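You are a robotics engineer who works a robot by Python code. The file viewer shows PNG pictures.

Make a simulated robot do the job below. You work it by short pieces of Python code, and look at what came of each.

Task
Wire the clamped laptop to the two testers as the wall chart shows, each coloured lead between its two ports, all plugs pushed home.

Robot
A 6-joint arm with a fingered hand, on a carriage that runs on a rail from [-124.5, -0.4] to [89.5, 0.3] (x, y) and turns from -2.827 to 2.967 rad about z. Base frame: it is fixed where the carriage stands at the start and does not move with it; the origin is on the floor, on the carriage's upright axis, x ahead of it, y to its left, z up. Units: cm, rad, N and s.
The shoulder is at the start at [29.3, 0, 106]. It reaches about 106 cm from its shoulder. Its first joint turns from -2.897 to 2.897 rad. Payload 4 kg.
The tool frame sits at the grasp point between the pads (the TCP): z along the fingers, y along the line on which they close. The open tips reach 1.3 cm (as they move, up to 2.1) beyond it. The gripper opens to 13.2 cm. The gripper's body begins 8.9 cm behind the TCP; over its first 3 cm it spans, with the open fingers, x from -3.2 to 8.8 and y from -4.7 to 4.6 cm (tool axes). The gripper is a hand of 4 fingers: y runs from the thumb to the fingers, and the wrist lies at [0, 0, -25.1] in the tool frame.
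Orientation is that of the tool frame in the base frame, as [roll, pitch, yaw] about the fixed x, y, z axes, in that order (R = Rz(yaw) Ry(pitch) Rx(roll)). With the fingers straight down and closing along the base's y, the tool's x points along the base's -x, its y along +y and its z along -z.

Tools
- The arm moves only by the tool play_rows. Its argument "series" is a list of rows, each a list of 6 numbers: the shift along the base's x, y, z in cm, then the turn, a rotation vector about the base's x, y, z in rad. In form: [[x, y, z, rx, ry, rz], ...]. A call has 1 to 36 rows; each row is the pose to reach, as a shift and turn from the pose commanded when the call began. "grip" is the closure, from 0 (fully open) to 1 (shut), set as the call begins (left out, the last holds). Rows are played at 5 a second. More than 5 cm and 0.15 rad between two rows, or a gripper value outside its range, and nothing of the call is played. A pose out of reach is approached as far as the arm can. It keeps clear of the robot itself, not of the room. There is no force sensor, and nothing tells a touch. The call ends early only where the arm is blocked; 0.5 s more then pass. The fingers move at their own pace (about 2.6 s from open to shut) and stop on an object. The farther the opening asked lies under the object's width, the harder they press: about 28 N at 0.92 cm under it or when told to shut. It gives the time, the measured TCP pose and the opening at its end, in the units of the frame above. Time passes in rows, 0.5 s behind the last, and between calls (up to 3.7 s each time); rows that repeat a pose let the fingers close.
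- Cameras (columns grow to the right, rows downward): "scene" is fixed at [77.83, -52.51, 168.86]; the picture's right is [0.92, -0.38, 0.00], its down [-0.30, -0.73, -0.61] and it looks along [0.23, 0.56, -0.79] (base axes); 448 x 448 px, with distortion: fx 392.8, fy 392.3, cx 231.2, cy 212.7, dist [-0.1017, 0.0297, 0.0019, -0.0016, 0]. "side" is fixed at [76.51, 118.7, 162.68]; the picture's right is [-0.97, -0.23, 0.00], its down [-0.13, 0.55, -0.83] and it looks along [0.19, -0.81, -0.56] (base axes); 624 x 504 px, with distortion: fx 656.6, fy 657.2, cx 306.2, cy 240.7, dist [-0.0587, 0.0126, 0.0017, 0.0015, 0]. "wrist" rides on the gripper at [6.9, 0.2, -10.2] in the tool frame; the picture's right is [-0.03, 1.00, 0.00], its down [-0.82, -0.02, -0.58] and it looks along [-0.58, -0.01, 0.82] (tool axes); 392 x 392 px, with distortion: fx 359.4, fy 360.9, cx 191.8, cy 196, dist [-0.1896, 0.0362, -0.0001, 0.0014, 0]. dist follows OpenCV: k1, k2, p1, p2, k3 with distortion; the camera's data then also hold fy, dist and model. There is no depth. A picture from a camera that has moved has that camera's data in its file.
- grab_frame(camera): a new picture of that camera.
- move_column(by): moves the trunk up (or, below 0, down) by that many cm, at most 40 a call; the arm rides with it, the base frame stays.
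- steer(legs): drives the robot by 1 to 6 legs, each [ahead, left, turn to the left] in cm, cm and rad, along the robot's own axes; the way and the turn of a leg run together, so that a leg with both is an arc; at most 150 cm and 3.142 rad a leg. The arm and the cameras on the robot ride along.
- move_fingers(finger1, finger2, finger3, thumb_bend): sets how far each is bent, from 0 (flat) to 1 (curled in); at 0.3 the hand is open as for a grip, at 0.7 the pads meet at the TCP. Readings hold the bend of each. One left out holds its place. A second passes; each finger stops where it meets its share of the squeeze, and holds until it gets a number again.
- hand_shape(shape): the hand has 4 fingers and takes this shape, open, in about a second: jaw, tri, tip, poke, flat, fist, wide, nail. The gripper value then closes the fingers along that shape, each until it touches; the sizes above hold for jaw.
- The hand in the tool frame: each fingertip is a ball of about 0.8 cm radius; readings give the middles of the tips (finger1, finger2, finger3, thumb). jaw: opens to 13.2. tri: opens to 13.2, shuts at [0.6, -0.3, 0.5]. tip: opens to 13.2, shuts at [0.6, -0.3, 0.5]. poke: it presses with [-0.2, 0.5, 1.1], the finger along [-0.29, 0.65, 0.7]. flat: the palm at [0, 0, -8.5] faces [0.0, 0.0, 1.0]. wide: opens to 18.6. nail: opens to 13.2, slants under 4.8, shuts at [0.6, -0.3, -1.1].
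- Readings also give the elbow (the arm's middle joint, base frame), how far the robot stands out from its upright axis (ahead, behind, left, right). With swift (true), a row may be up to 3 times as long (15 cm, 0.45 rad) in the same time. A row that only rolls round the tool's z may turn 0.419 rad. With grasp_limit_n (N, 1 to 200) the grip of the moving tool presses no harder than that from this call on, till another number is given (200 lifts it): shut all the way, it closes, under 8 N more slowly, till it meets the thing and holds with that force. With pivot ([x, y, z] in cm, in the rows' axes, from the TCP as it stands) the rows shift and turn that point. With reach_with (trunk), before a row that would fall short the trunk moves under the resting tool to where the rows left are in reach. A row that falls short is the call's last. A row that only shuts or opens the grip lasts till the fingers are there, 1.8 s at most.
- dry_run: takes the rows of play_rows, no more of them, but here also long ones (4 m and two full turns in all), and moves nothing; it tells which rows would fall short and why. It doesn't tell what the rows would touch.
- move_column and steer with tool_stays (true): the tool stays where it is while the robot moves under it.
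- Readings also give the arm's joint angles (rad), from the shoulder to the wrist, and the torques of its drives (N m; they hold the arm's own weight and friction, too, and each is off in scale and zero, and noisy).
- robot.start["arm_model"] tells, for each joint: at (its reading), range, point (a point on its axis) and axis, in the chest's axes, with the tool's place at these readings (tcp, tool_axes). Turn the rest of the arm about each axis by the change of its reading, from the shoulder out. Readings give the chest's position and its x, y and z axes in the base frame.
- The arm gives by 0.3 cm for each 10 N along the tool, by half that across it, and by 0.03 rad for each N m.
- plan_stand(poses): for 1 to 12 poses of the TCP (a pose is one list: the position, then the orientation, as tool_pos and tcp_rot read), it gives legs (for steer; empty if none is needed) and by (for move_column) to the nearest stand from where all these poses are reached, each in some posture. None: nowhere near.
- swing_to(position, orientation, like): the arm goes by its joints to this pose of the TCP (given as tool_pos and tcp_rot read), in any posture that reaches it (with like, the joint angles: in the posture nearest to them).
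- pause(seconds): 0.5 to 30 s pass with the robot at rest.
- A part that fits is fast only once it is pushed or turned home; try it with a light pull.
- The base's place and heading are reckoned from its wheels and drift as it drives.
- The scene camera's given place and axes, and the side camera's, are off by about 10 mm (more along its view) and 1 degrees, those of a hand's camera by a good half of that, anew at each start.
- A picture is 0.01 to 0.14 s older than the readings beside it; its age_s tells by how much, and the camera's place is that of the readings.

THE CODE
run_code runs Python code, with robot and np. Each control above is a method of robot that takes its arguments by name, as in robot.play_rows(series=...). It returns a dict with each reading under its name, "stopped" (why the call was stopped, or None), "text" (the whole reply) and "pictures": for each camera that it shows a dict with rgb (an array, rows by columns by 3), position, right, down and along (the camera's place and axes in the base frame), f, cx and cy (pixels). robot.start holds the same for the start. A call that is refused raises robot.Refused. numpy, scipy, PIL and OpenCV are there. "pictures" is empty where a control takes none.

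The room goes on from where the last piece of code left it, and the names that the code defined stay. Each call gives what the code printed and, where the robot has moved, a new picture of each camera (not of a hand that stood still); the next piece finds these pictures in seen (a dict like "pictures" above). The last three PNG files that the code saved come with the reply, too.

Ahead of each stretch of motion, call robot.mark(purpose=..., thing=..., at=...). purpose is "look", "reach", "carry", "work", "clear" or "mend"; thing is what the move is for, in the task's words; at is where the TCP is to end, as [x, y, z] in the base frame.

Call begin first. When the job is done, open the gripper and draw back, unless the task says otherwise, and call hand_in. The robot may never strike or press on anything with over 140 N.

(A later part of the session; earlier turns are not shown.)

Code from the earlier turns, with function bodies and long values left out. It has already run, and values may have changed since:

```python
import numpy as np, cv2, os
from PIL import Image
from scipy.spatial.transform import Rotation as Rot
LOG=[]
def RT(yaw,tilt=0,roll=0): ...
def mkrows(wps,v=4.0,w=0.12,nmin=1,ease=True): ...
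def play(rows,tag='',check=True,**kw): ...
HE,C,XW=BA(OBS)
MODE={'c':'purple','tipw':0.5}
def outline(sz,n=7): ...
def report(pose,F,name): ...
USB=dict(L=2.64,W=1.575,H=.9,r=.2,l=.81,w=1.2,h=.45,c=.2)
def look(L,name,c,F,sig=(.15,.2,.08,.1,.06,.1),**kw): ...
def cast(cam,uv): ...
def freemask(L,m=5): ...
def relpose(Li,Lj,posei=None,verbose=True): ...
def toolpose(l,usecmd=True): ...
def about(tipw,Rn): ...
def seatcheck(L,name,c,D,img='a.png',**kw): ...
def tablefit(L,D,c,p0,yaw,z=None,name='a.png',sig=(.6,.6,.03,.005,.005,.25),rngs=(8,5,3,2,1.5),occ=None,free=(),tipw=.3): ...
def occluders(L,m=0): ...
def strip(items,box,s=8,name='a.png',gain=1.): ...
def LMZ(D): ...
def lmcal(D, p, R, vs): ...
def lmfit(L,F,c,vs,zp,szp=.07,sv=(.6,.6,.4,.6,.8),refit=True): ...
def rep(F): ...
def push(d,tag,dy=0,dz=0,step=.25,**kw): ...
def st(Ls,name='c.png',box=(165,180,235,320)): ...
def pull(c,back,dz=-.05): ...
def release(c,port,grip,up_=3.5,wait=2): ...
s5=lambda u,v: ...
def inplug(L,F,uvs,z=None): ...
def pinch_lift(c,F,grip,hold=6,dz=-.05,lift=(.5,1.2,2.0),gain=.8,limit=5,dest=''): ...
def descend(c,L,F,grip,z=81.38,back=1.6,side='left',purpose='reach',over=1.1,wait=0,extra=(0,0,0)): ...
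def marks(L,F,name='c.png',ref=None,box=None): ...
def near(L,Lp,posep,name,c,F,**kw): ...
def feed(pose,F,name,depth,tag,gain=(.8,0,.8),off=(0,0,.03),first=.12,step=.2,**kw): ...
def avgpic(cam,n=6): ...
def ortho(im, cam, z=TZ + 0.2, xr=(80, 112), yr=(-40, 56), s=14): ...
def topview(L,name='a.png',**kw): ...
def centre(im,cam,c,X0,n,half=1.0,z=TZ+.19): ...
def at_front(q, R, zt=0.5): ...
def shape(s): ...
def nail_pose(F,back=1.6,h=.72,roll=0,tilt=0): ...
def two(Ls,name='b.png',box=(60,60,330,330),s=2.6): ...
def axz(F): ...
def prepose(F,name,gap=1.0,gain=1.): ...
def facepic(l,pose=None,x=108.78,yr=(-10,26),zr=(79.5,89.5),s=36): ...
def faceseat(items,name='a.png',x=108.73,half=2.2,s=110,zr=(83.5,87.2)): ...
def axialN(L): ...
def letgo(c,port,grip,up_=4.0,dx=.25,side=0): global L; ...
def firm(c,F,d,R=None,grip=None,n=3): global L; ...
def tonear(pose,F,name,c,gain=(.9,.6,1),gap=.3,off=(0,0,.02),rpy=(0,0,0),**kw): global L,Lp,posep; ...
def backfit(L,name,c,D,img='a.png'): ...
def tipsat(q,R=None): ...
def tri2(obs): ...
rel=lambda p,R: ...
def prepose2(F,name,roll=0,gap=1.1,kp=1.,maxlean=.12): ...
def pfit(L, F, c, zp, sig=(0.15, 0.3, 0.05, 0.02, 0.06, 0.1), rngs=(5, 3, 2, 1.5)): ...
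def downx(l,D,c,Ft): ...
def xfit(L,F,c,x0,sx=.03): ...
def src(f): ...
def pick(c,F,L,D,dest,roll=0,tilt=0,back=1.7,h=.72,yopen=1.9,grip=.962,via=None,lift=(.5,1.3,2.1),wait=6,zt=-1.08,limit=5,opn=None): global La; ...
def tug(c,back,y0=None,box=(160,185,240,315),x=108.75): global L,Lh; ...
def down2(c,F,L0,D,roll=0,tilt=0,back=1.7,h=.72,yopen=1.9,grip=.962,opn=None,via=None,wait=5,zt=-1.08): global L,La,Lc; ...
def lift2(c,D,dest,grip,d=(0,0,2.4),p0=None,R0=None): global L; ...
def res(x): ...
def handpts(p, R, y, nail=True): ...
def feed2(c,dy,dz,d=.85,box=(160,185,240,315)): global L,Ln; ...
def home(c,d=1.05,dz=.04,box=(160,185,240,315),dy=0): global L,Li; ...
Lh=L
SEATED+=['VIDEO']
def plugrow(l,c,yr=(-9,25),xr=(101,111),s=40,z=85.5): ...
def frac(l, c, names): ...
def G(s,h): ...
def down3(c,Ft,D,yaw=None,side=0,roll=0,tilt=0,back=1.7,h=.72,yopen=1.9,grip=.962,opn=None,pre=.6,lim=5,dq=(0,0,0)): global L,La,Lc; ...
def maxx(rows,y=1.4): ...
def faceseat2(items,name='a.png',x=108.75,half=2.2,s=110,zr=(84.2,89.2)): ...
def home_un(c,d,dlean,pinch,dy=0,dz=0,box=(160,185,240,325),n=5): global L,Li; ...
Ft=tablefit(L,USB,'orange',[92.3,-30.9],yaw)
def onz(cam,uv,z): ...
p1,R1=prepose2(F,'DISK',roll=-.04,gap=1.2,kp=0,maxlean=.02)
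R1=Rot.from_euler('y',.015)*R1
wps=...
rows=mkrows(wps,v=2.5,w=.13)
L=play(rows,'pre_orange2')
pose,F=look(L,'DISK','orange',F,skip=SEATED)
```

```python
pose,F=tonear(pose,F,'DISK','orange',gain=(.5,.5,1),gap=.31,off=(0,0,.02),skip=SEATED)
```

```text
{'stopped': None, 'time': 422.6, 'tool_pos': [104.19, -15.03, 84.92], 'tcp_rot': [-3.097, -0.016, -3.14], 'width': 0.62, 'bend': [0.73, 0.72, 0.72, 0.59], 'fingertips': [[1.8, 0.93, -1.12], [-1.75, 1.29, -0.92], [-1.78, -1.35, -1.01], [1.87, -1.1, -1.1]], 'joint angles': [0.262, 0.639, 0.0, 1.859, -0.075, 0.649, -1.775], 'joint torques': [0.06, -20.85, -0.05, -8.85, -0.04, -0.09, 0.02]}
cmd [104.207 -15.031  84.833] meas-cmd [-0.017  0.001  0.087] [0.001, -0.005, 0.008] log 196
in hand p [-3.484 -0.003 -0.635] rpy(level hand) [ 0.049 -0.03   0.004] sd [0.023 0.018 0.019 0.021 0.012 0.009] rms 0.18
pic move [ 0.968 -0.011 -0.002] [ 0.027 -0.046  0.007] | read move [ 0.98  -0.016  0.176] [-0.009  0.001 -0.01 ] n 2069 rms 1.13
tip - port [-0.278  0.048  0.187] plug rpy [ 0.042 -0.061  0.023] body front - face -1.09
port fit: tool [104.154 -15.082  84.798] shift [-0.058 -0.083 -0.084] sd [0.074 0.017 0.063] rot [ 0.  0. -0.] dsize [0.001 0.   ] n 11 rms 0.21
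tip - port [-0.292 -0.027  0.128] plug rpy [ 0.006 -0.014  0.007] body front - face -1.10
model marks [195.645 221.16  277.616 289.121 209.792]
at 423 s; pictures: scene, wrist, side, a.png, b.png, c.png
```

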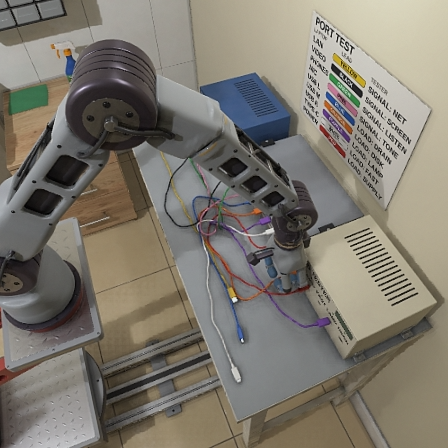

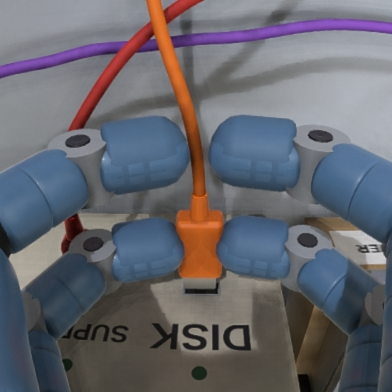

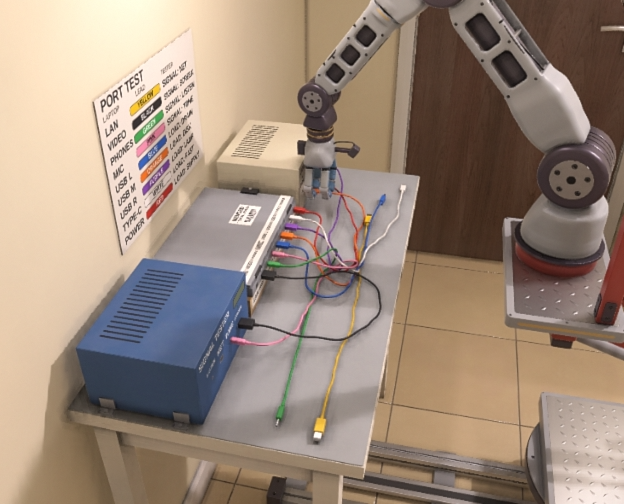

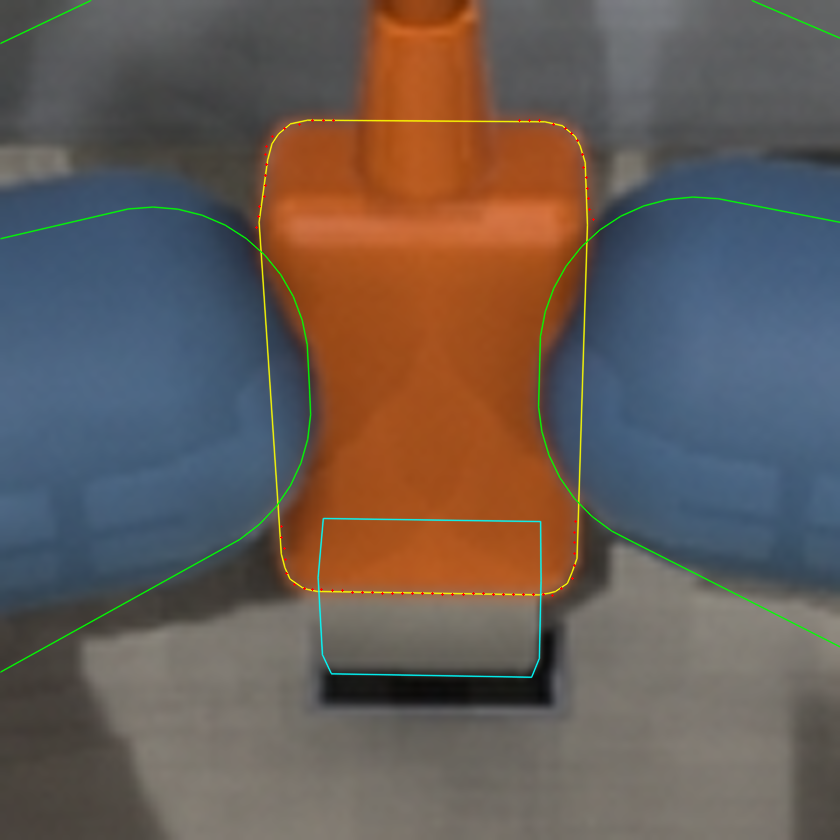

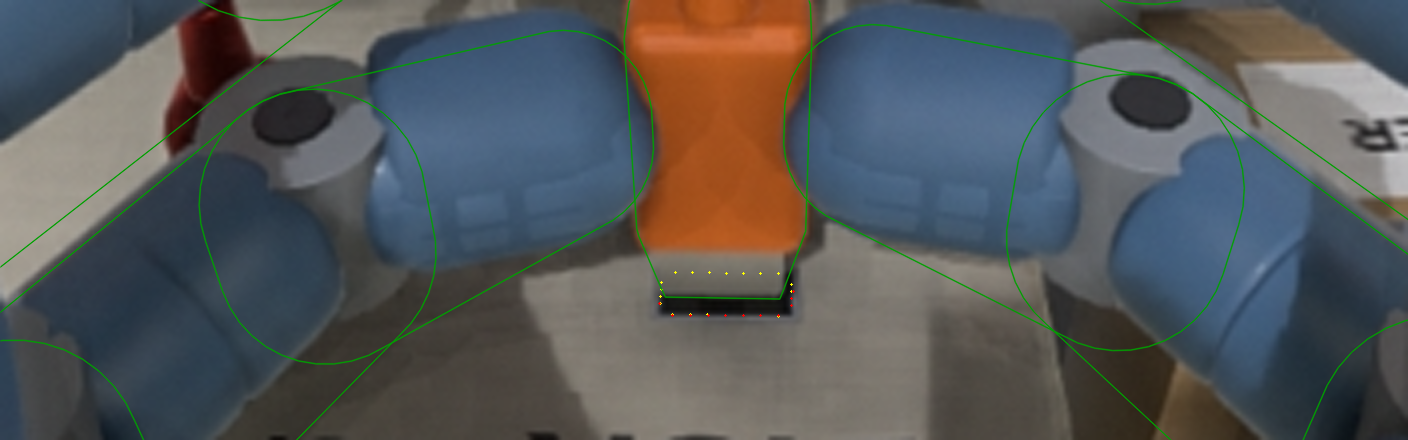

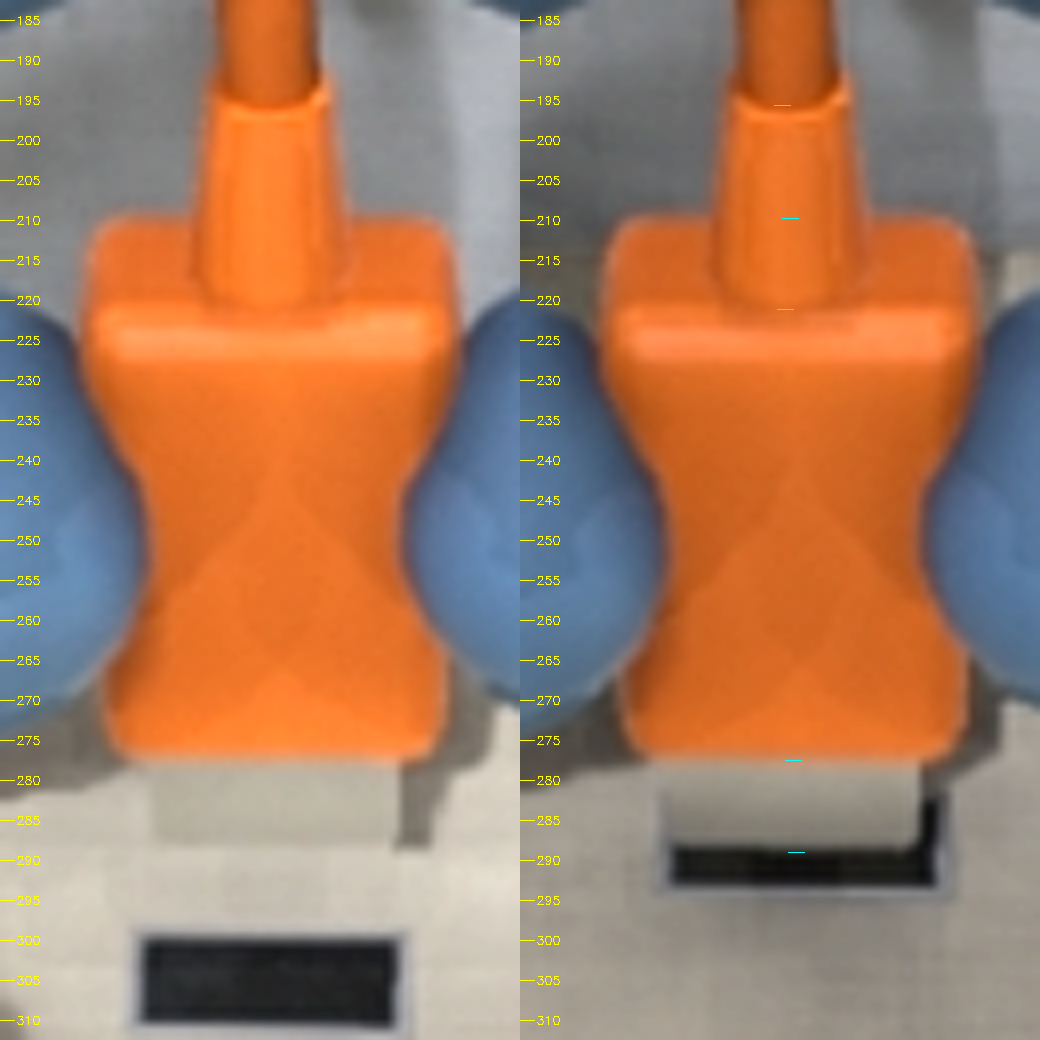

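```python
feed2('orange2',.035,-.07,d=.85)
```

```text
{'stopped': None, 'time': 424.1, 'tool_pos': [104.73, -15.0, 84.7], 'tcp_rot': [-3.101, -0.021, 3.135], 'width': 0.61, 'bend': [0.73, 0.72, 0.72, 0.59], 'fingertips': [[1.8, 0.93, -1.12], [-1.75, 1.29, -0.92], [-1.78, -1.35, -1.01], [1.87, -1.1, -1.1]], 'joint angles': [0.258, 0.651, 0.0, 1.838, -0.075, 0.661, -1.765], 'joint torques': [-1.27, -22.77, 0.19, -15.36, 0.22, -1.6, 0.03]}
cmd [105.057 -14.996  84.783] meas-cmd [-0.327 -0.004 -0.083] [0.005, -0.001, -0.0] log 197
moved [ 0.554  0.018 -0.138] N 6.25
at 424 s; pictures: scene, wrist, side, c.png
```

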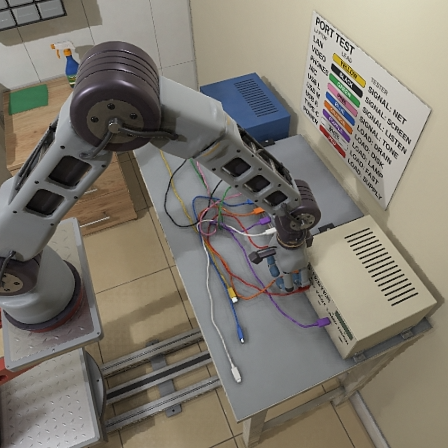

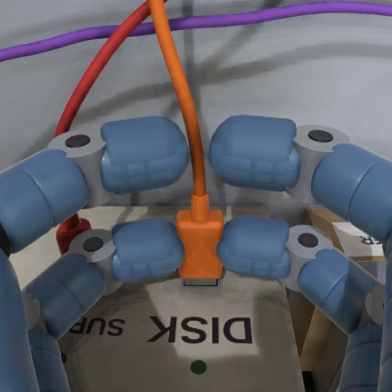

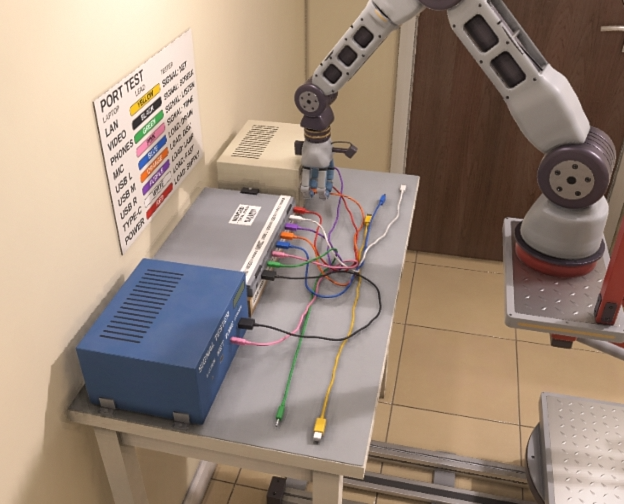

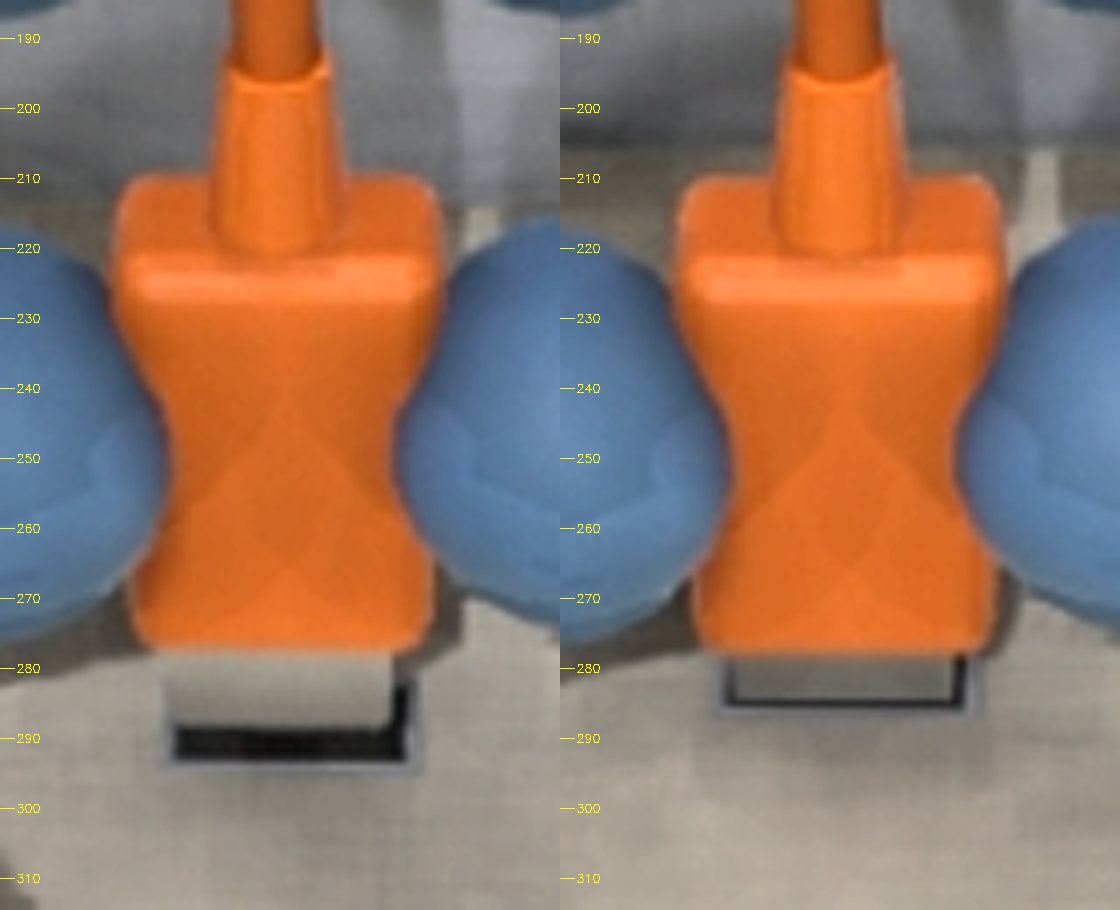

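```python
home('orange2',d=.92,dz=.04,dy=-.01)
faceseat2([(195,-15.02),(197,-15.02),(L,-15.02)])
```

```text
{'stopped': None, 'time': 425.5, 'tool_pos': [105.41, -14.93, 84.88], 'tcp_rot': [-3.101, -0.022, 3.135], 'width': 0.61, 'bend': [0.73, 0.72, 0.72, 0.59], 'fingertips': [[1.8, 0.93, -1.12], [-1.75, 1.29, -0.92], [-1.78, -1.35, -1.01], [1.87, -1.1, -1.1]], 'joint angles': [0.255, 0.663, 0.0, 1.813, -0.073, 0.679, -1.763], 'joint torques': [-2.4, -23.97, -0.24, -18.75, 0.41, -2.79, 0.08]}
cmd [105.977 -15.006  84.823] meas-cmd [-0.567  0.076  0.057] [0.005, 0.0, -0.0] log 198
moved [0.618 0.056 0.036] N 10.8984375
at 425 s; pictures: scene, wrist, side, c.png, a.png
```

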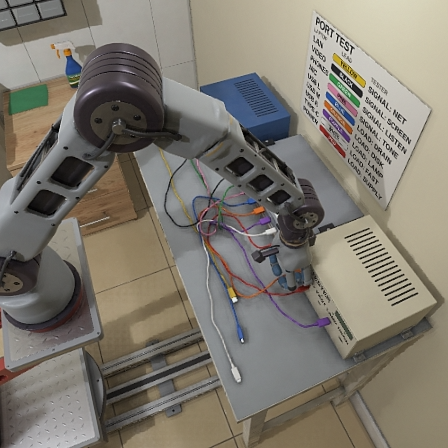

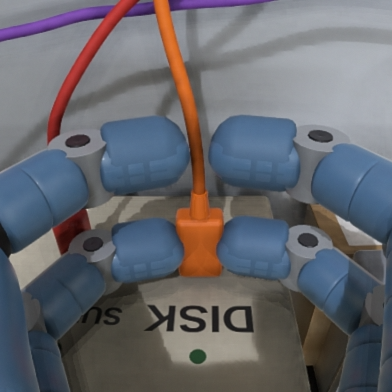

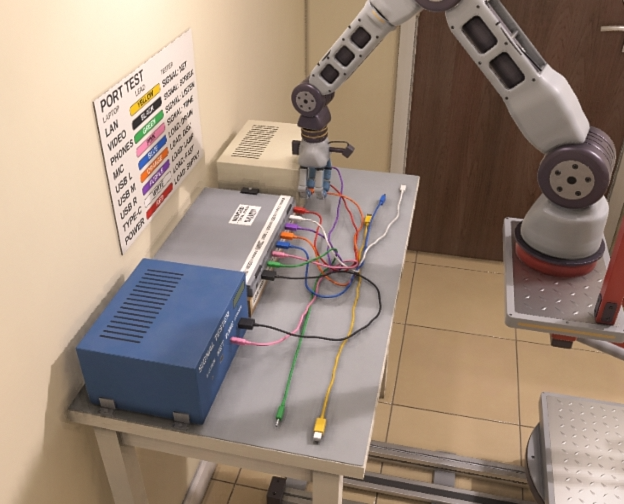

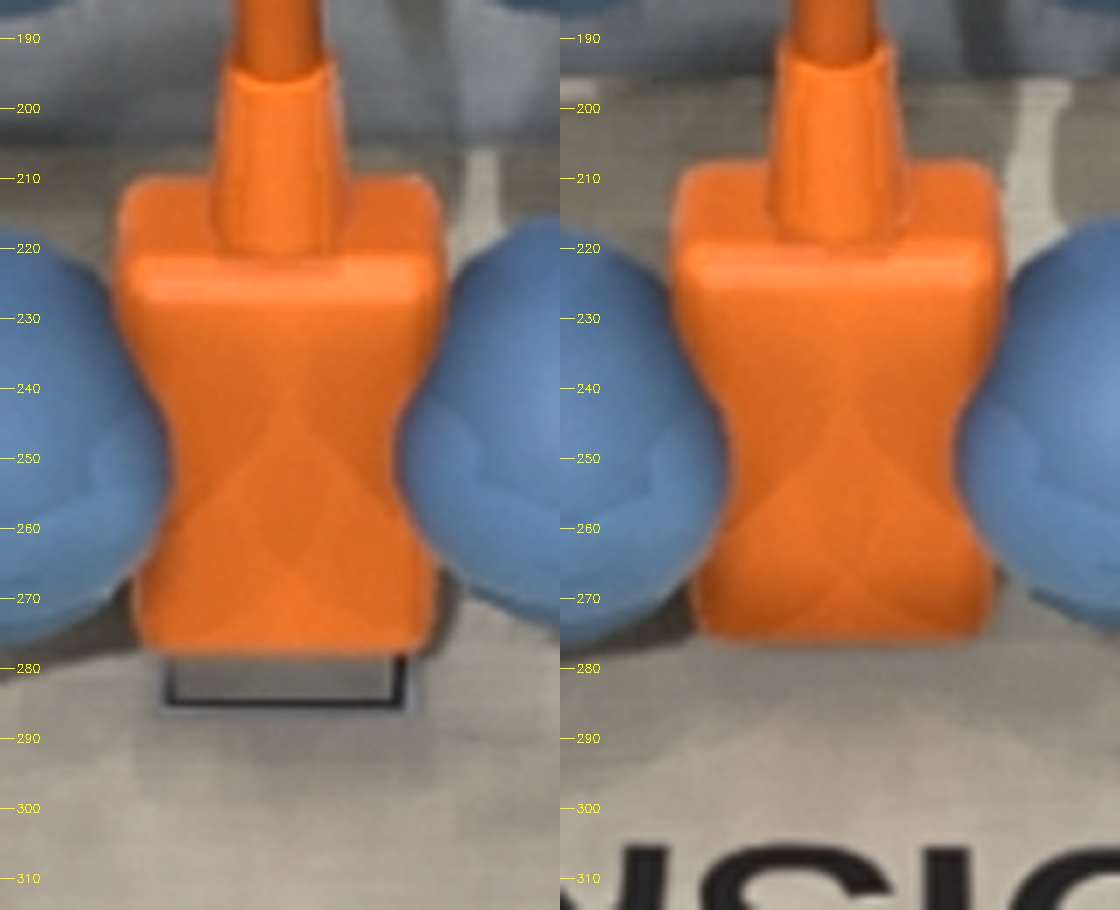

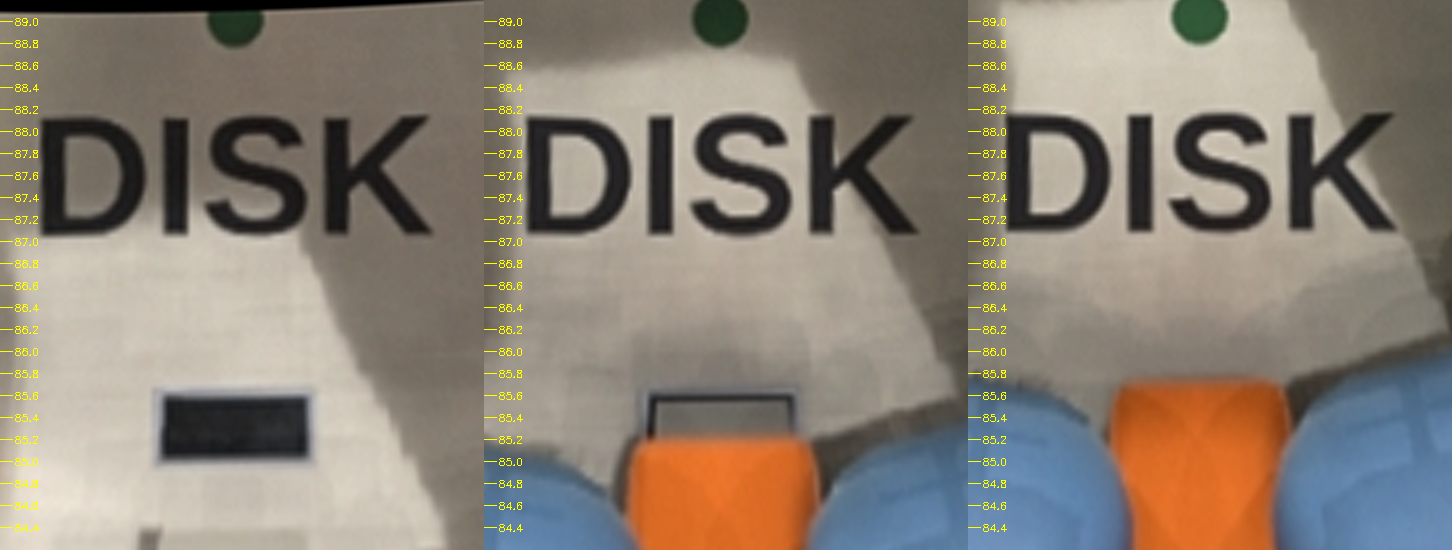

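```python
tug('orange',.8);faceseat2([(Lh,-15.02),(L,-15.02)])
```

```text
{'stopped': None, 'time': 426.3, 'tool_pos': [105.38, -14.94, 84.9], 'tcp_rot': [-3.098, -0.014, 3.136], 'width': 0.62, 'bend': [0.73, 0.72, 0.72, 0.59], 'fingertips': [[1.8, 0.93, -1.12], [-1.75, 1.29, -0.92], [-1.78, -1.35, -1.01], [1.87, -1.1, -1.1]], 'joint angles': [0.257, 0.656, 0.0, 1.822, -0.073, 0.667, -1.763], 'joint torques': [1.18, -21.07, -0.34, -6.16, -0.12, 0.94, 0.03]}
cmd [105.177 -15.006  84.823] meas-cmd [0.203 0.066 0.077] [0.002, -0.007, 0.001] log 199
N -3.6718749999999996
at 426 s; pictures: scene, wrist, side, c.png, a.png
```

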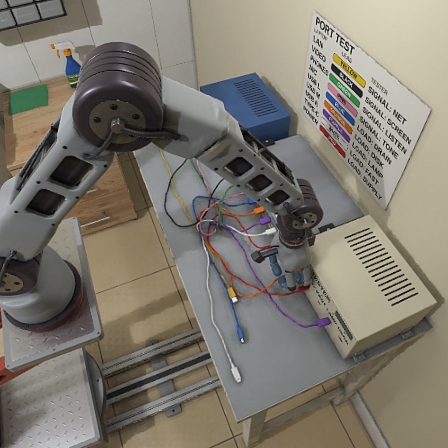

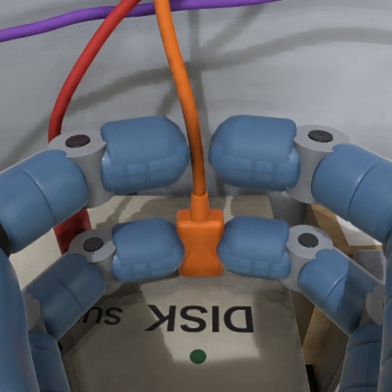

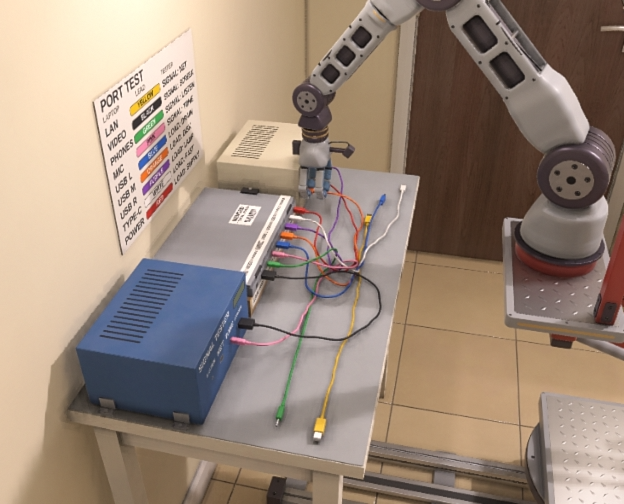

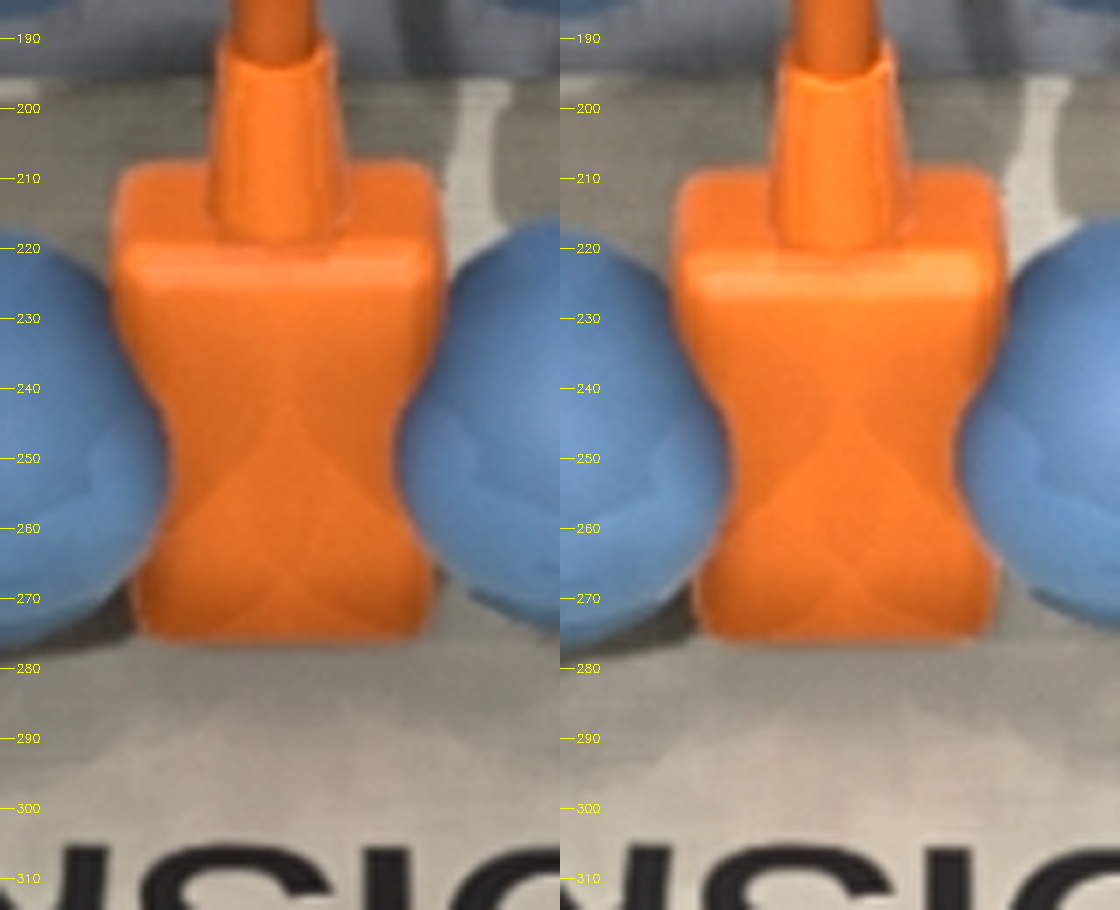

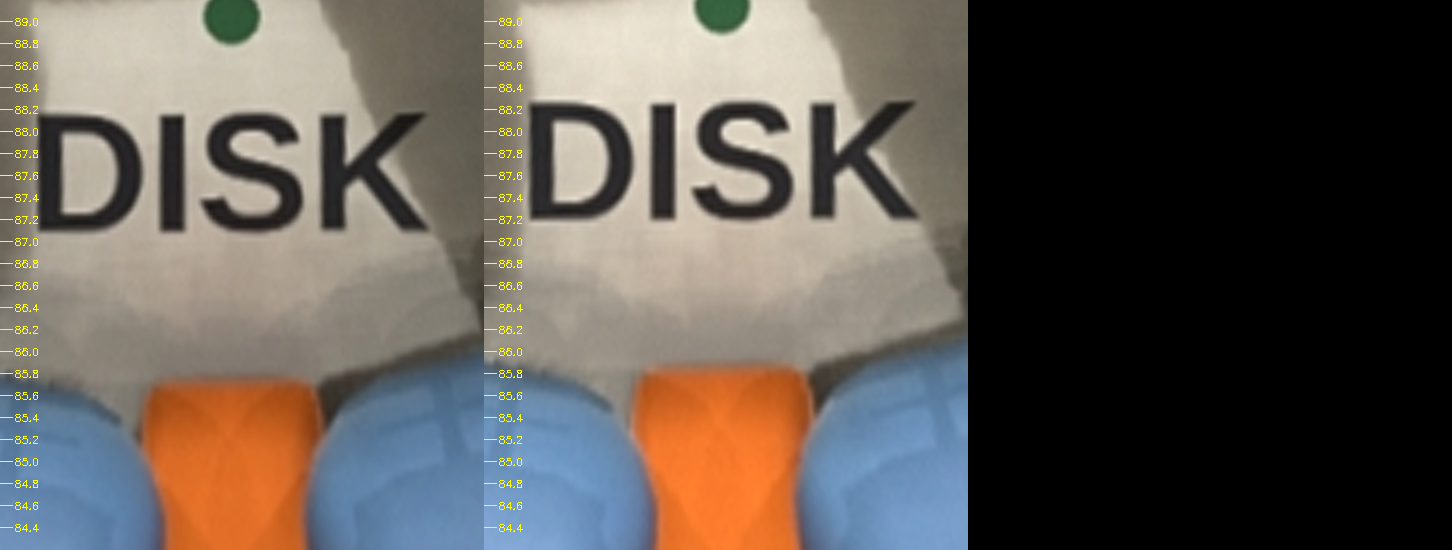

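```python
letgo('orange','DISK',.845,up_=4.5,dx=.2);SEATED.append('DISK');faceseat2([(L,-15.02),(L,-19.62)]);topview(L,'b.png',s=40,yr=(-36,0),xr=(83,104))
```

```text
{'stopped': None, 'time': 428.2, 'tool_pos': [103.87, -15.06, 89.33], 'tcp_rot': [-3.098, -0.016, 3.136], 'width': 1.79, 'bend': [0.69, 0.7, 0.71, 0.53], 'fingertips': [[1.78, 1.74, -1.09], [-1.79, 1.78, -1.11], [-1.85, -1.79, -1.12], [1.89, -1.75, -1.09]], 'joint angles': [0.264, 0.56, 0.0, 1.852, -0.068, 0.735, -1.777], 'joint torques': [-0.22, -19.49, -0.46, -10.72, 0.02, 0.03, -0.01]}
cmd [103.977 -15.006  89.323] meas-cmd [-0.107 -0.054  0.007] [0.002, -0.005, 0.001] log 200
at 428 s; pictures: scene, wrist, side, c.png, a.png, b.png
```

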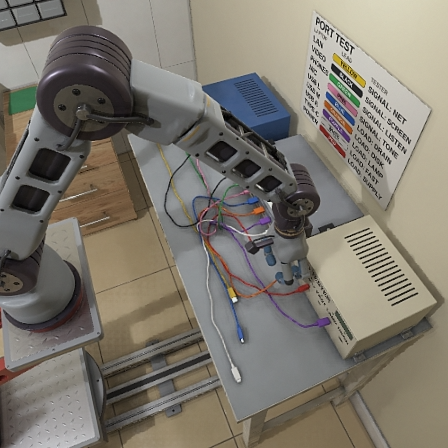

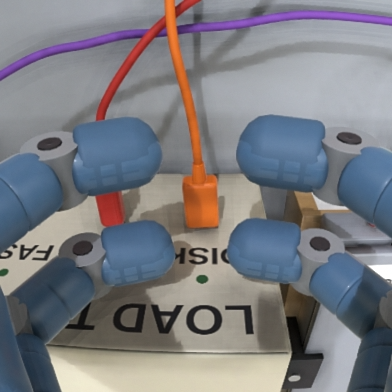

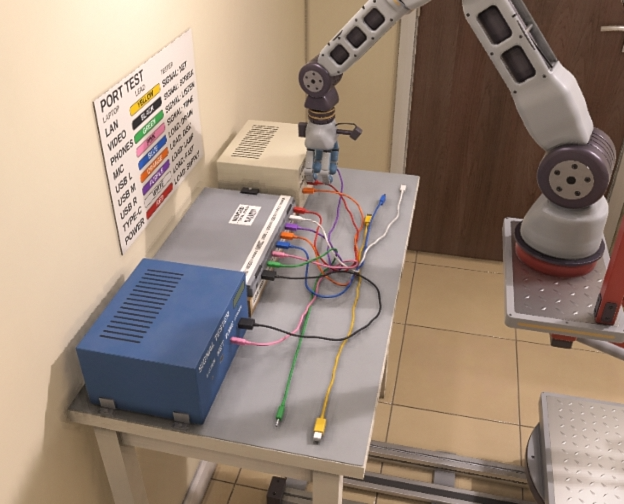

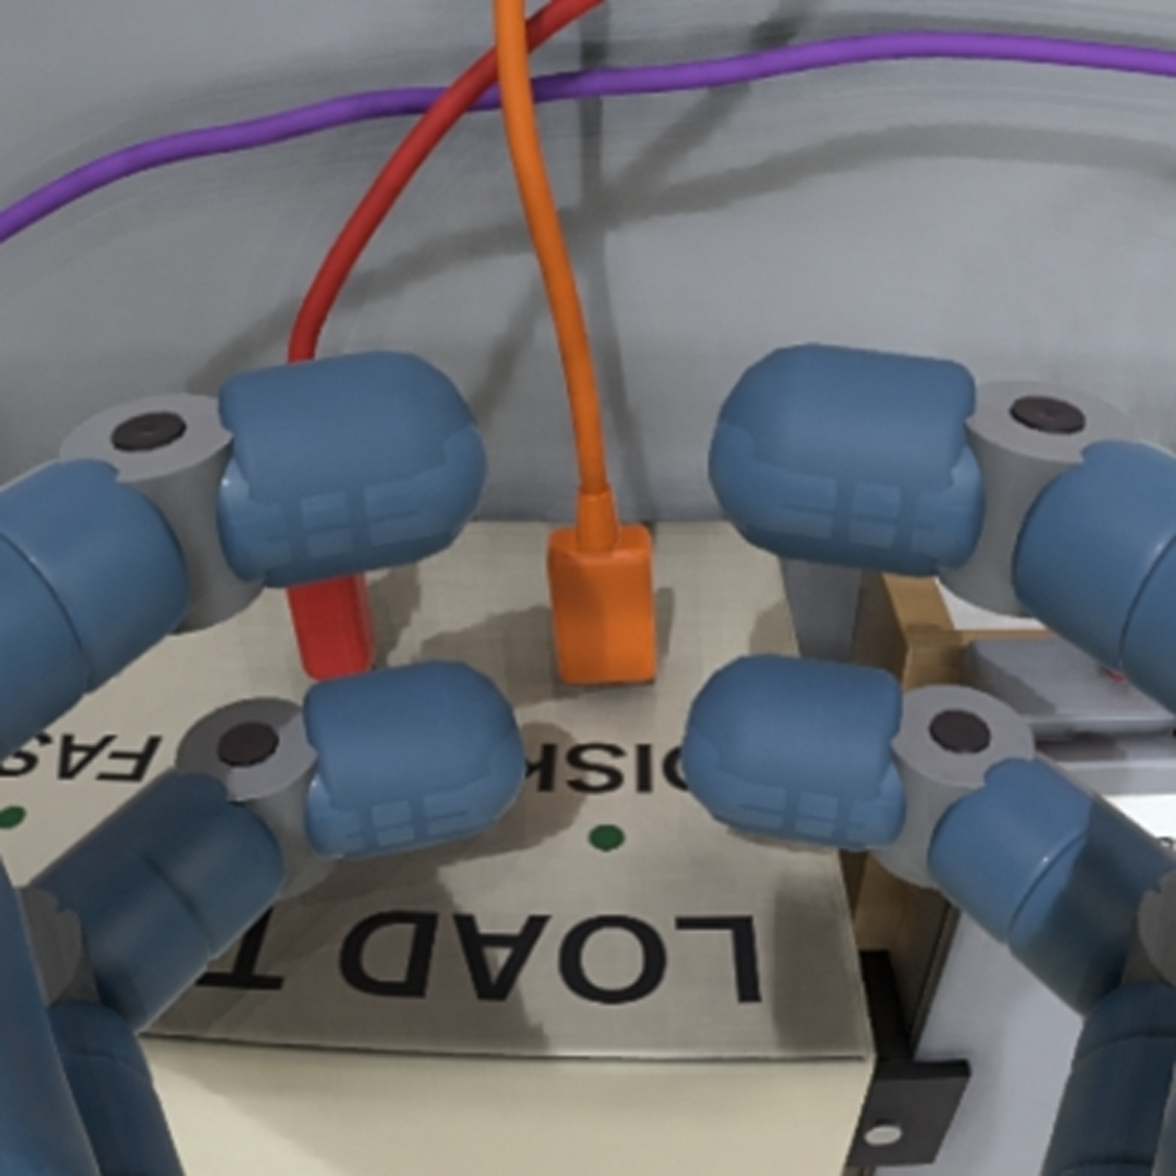

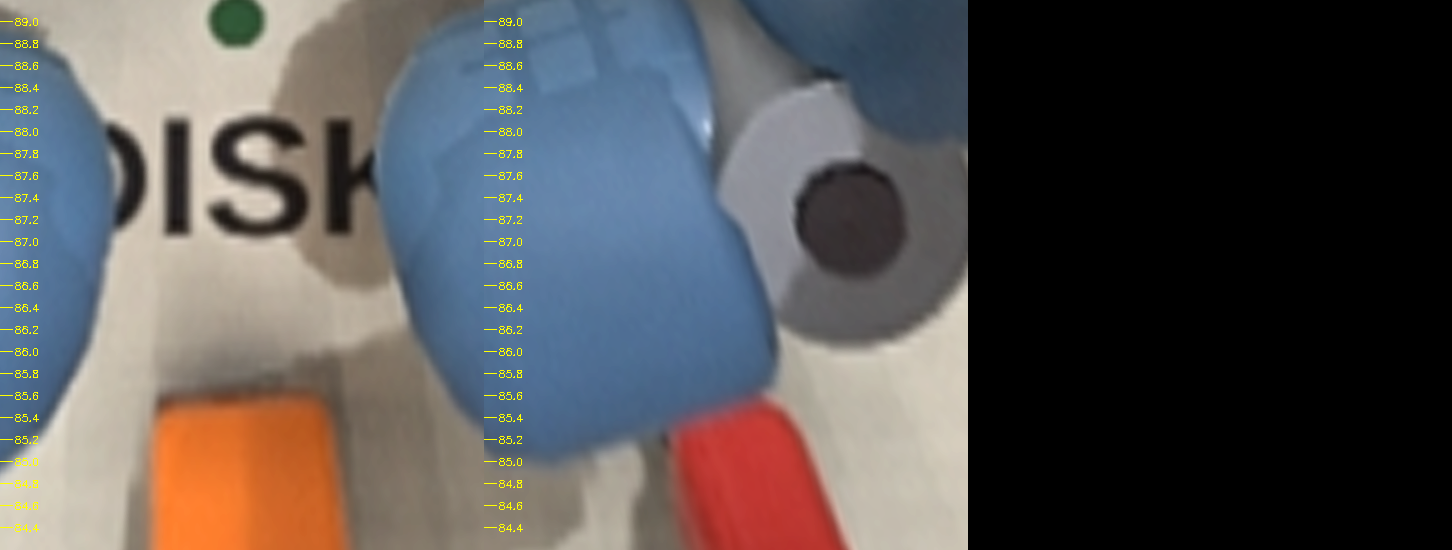

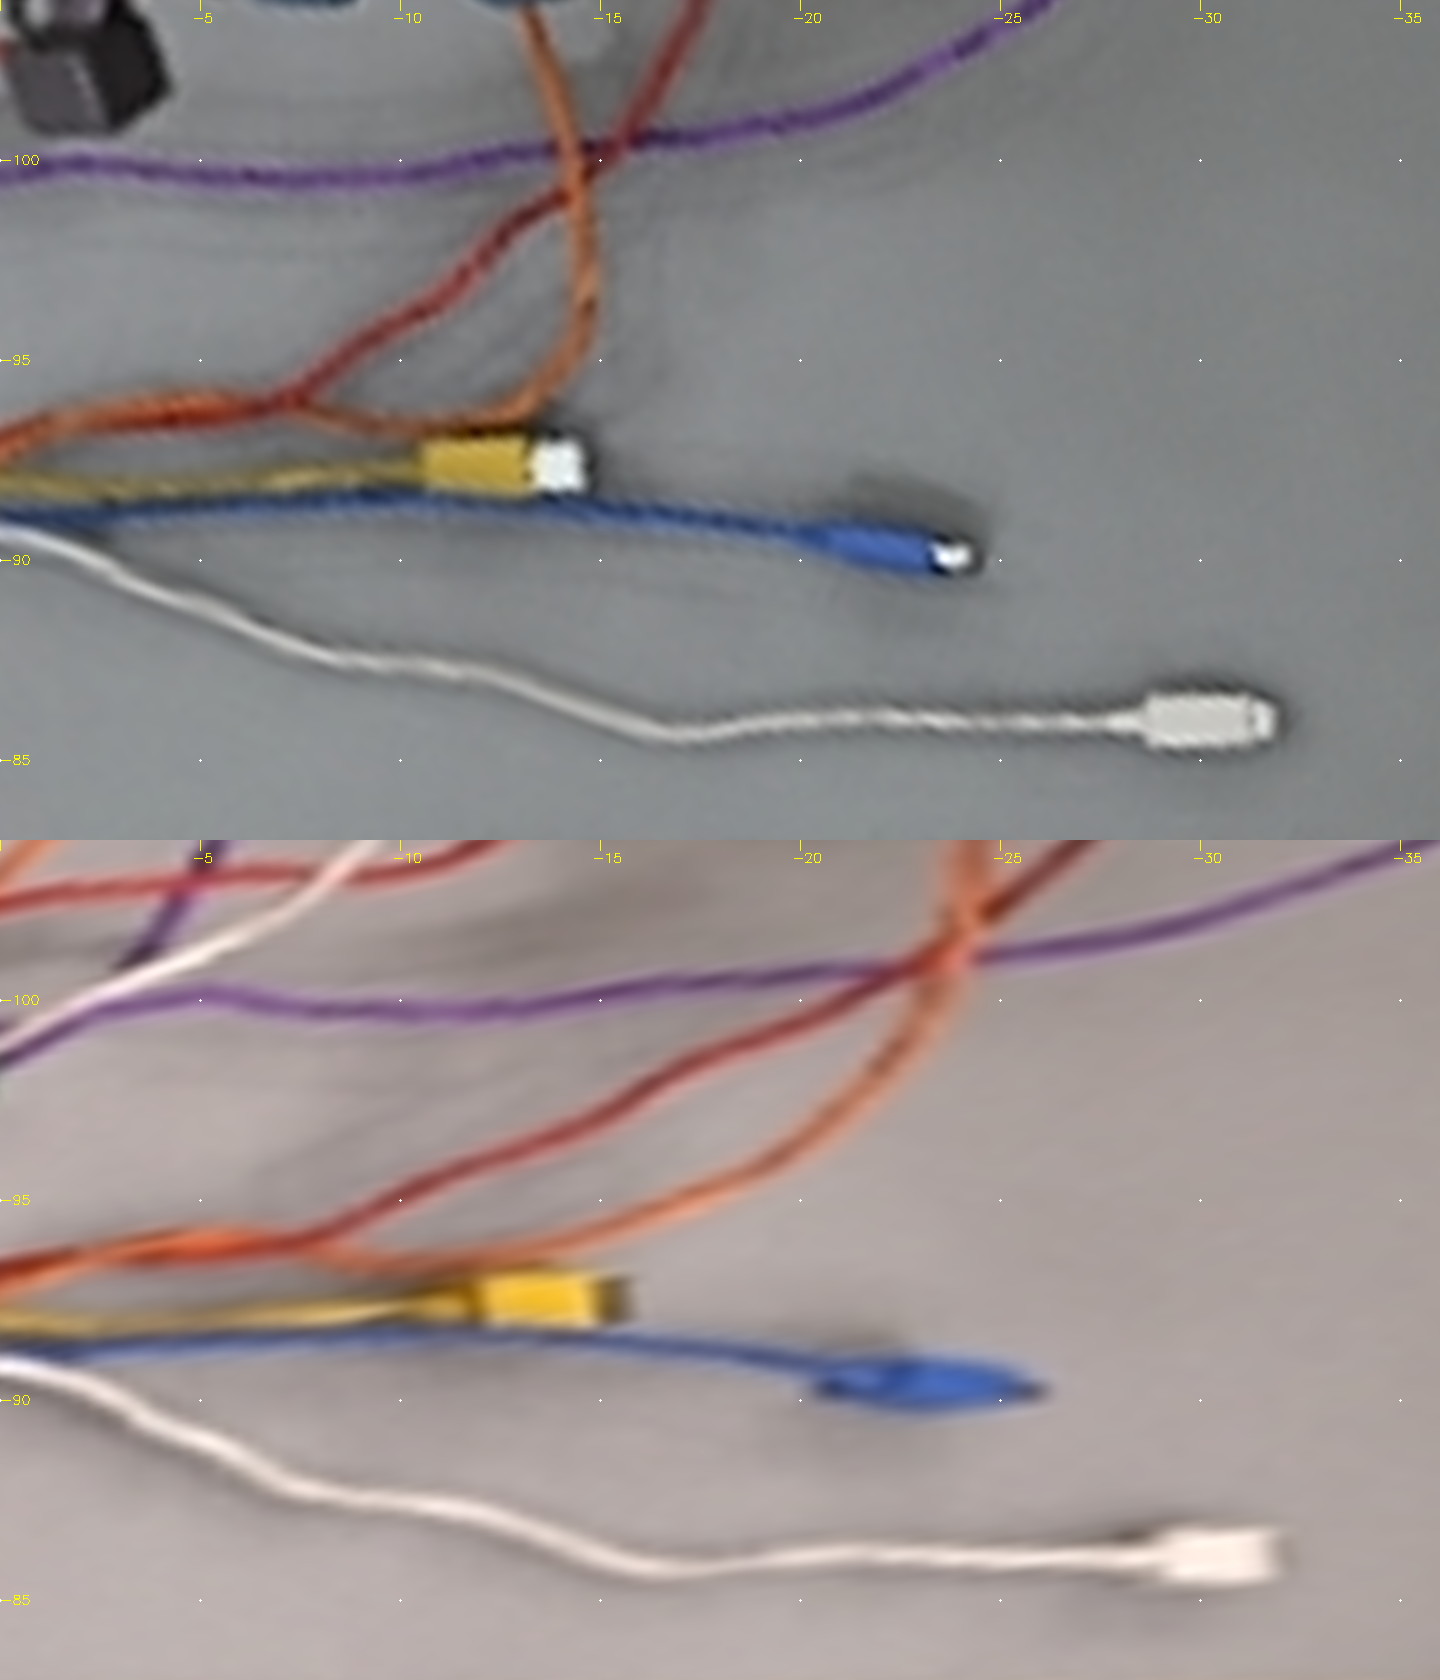

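```python
print([(i,l['tag']) if 'tag' in l else i for i,l in enumerate(LOG)])
```

```text
[(0, 'start'), (1, 'drive'), (2, 'view_laptop'), (3, 'view_signal'), (4, 'hover_purple'), (5, 'back'), (6, 'jaw_open'), (7, 'jaw_pre'), (8, 'down_purple'), (9, 'touch_purple'), (10, 'pinch_purple'), (11, 'pinch_purple2'), (12, 'open_purple'), (13, 'pinch_purple3'), (14, 'lift_purple'), (15, 'pre_purple'), (16, 'near_purple'), (17, 'in1_purple'), (18, 'in2_purple'), (19, 'in3_purple'), (20, 'in4_purple'), (21, 'open_purple2'), (22, 'regrip_purple'), (23, 'pinch_purple4'), (24, 'in5_purple'), (25, 'in6_purple'), (26, 'in7_purple'), (27, 'in8_purple'), (28, 'in9_purple'), (29, 'in10_purple'), (30, 'pull_purple'), (31, 'off_purple'), (32, 'hover_white'), (33, 'down_red'), (34, 'pinch_red'), (35, 'lift_red'), (36, 'pre_red'), (37, 'near_red'), (38, 'in_red'), (39, 'home_red'), (40, 'pull_red'), (41, 'off_red'), (42, 'hover_orange'), (43, 'down_orange'), (44, 'lift_orange'), (45, 'firm_orange'), (46, 'down_orange'), (47, 'lift_orange'), (48, 'pre_orange'), (49, 'near_orange'), (50, 'in_orange'), (51, 'open_orange'), (52, 'hover_cord'), (53, 'down_cord'), (54, 'lift_cord'), (55, 'lay_orange'), (56, 'lay_orange2'), (57, 'hover_orange'), (58, 'hover_orange2'), (59, 'down_orange'), (60, 'lift_orange'), (61, 'firm_orange'), (62, 'pre_orange'), (63, 'near_orange'), (64, 'in_orange'), (65, 'home_orange'), (66, 'pull_orange'), (67, 'off_orange'), (68, 'hover_blue'), (69, 'down_blue'), (70, 'lift_blue'), (71, 'firm_blue'), (72, 'pre_blue'), (73, 'near_blue'), (74, 'in_blue'), (75, 'home_blue'), (76, 'pull_blue'), (77, 'off_blue'), (78, 'hover_white'), (79, 'down_white'), (80, 'lift_white'), (81, 'firm_white'), (82, 'over_white'), (83, 'pre_white'), (84, 'near_white'), (85, 'in_white'), (86, 'home_white'),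 (87, 'pull_white'), (88, 'off_white'), (89, 'behind_purple'), (90, 'press_purple'), (91, 'ease_purple'), (92, 'over_orange'), (93, 'press_orange'), (94, 'off_orange2'), (95, 'hover_pinkR'), (96, 'slide_pinkR'), (97, 'hover_pinkR2'), (98, 'down_pink'), (99, 'lift_pink'), (100, 'firm_pink'), (101, 'over_pinkR'), (102, 'pre_pinkR'), (103, 'near_pink'), (104, 'in_pink'), (105, 'home_pink'), (106, 'home_pink'), (107, 'pull_pink'), (108, 'off_pink'), (109, 'hover_greenR'), (110, 'down_green'), (111, 'lift_green'), (112, 'firm_green'), (113, 'over_greenR'), (114, 'pre_greenR'), (115, 'near_green'), (116, 'in_green'), (117, 'home_green'), (118, 'pull_green'), (119, 'off_green'), (120, 'hover_pinkL'), (121, 'down_pink'), (122, 'lift_pink'), (123, 'level_pink'), (124, 'firm_pinkL'), (125, 'pre_pinkL'), (126, 'near_pink'), (127, 'in_pink'), (128, 'home_pink'), (129, 'pull_pink'), (130, 'off_pink'), (131, 'hover_blackL'), (132, 'down_black'), (133, 'close_black'), (134, 'lift_black'), (135, 'pre_blackL'), (136, 'near_black'), (137, 'in_black'), (138, 'home_black'), (139, 'pull_black'), (140, 'off_black'), (141, 'hover_blackR'), (142, 'down_black'), (143, 'close_black'), (144, 'lift_black'), (145, 'over_blackR'), (146, 'pre_blackR'), (147, 'near_black'), (148, 'in_black'), (149, 'setdown_black'), (150, 'open_black'), (151, 'hover_black2'), (152, 'down_black2'), (153, 'close_black2'), (154, 'roll_black2'), (155, 'lift_black'), (156, 'pre_blackR2'), (157, 'near_black'), (158, 'in_black'), (159, 'home_black'), (160, 'pull_black'), (161, 'pull_black'), (162, 'off_black'), (163, 'hover_purpleR'), (164, 'slide_purple'), (165, 'down_purple'), (166, 'close_purple'), (167, 'reopen_purple'), (168, 'down_purple'), (169, 'close_purple'), (170, 'slide_purple2'), (171, 'open_purple'), (172, 'down_purple'),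 (173, 'close_purple'), (174, 'lift_purple'), (175, 'pre_purple2'), (176, 'near_purple'), (177, 'in_purple2'), (178, 'home_purple2'), (179, 'pull_purple'), (180, 'off_purple'), (181, 'hover_red2'), (182, 'down_red'), (183, 'close_red'), (184, 'lift_red'), (185, 'pre_red2'), (186, 'near_red'), (187, 'in_red2'), (188, 'home_red2'), (189, 'pull_red'), (190, 'off_red'), (191, 'hover_orange2'), (192, 'down_orange'), (193, 'close_orange'), (194, 'lift_orange'), (195, 'pre_orange2'), (196, 'near_orange'), (197, 'in_orange2'), (198, 'home_orange2'), (199, 'pull_orange'), (200, 'off_orange')]
at 428 s; pictures: none, as the robot has not moved
```

```python
ids=[2,31,41,50,67,71,72,77,82,88,103,119]
T=[]
for i in ids:
    l=LOG[i];t=np.vstack([ortho(l['p'][c]['rgb'],C[c],s=18,yr=(-38,-12),xr=(84,98)) for c in('scene',)]);cv2.putText(t,str(i),(400,240),0,.7,(255,255,255),2);T.append(t)
Image.fromarray(np.vstack([np.hstack(T[k:k+3]) for k in range(0,12,3)])).save('a.png')
```

```text
at 428 s; pictures: a.png
```

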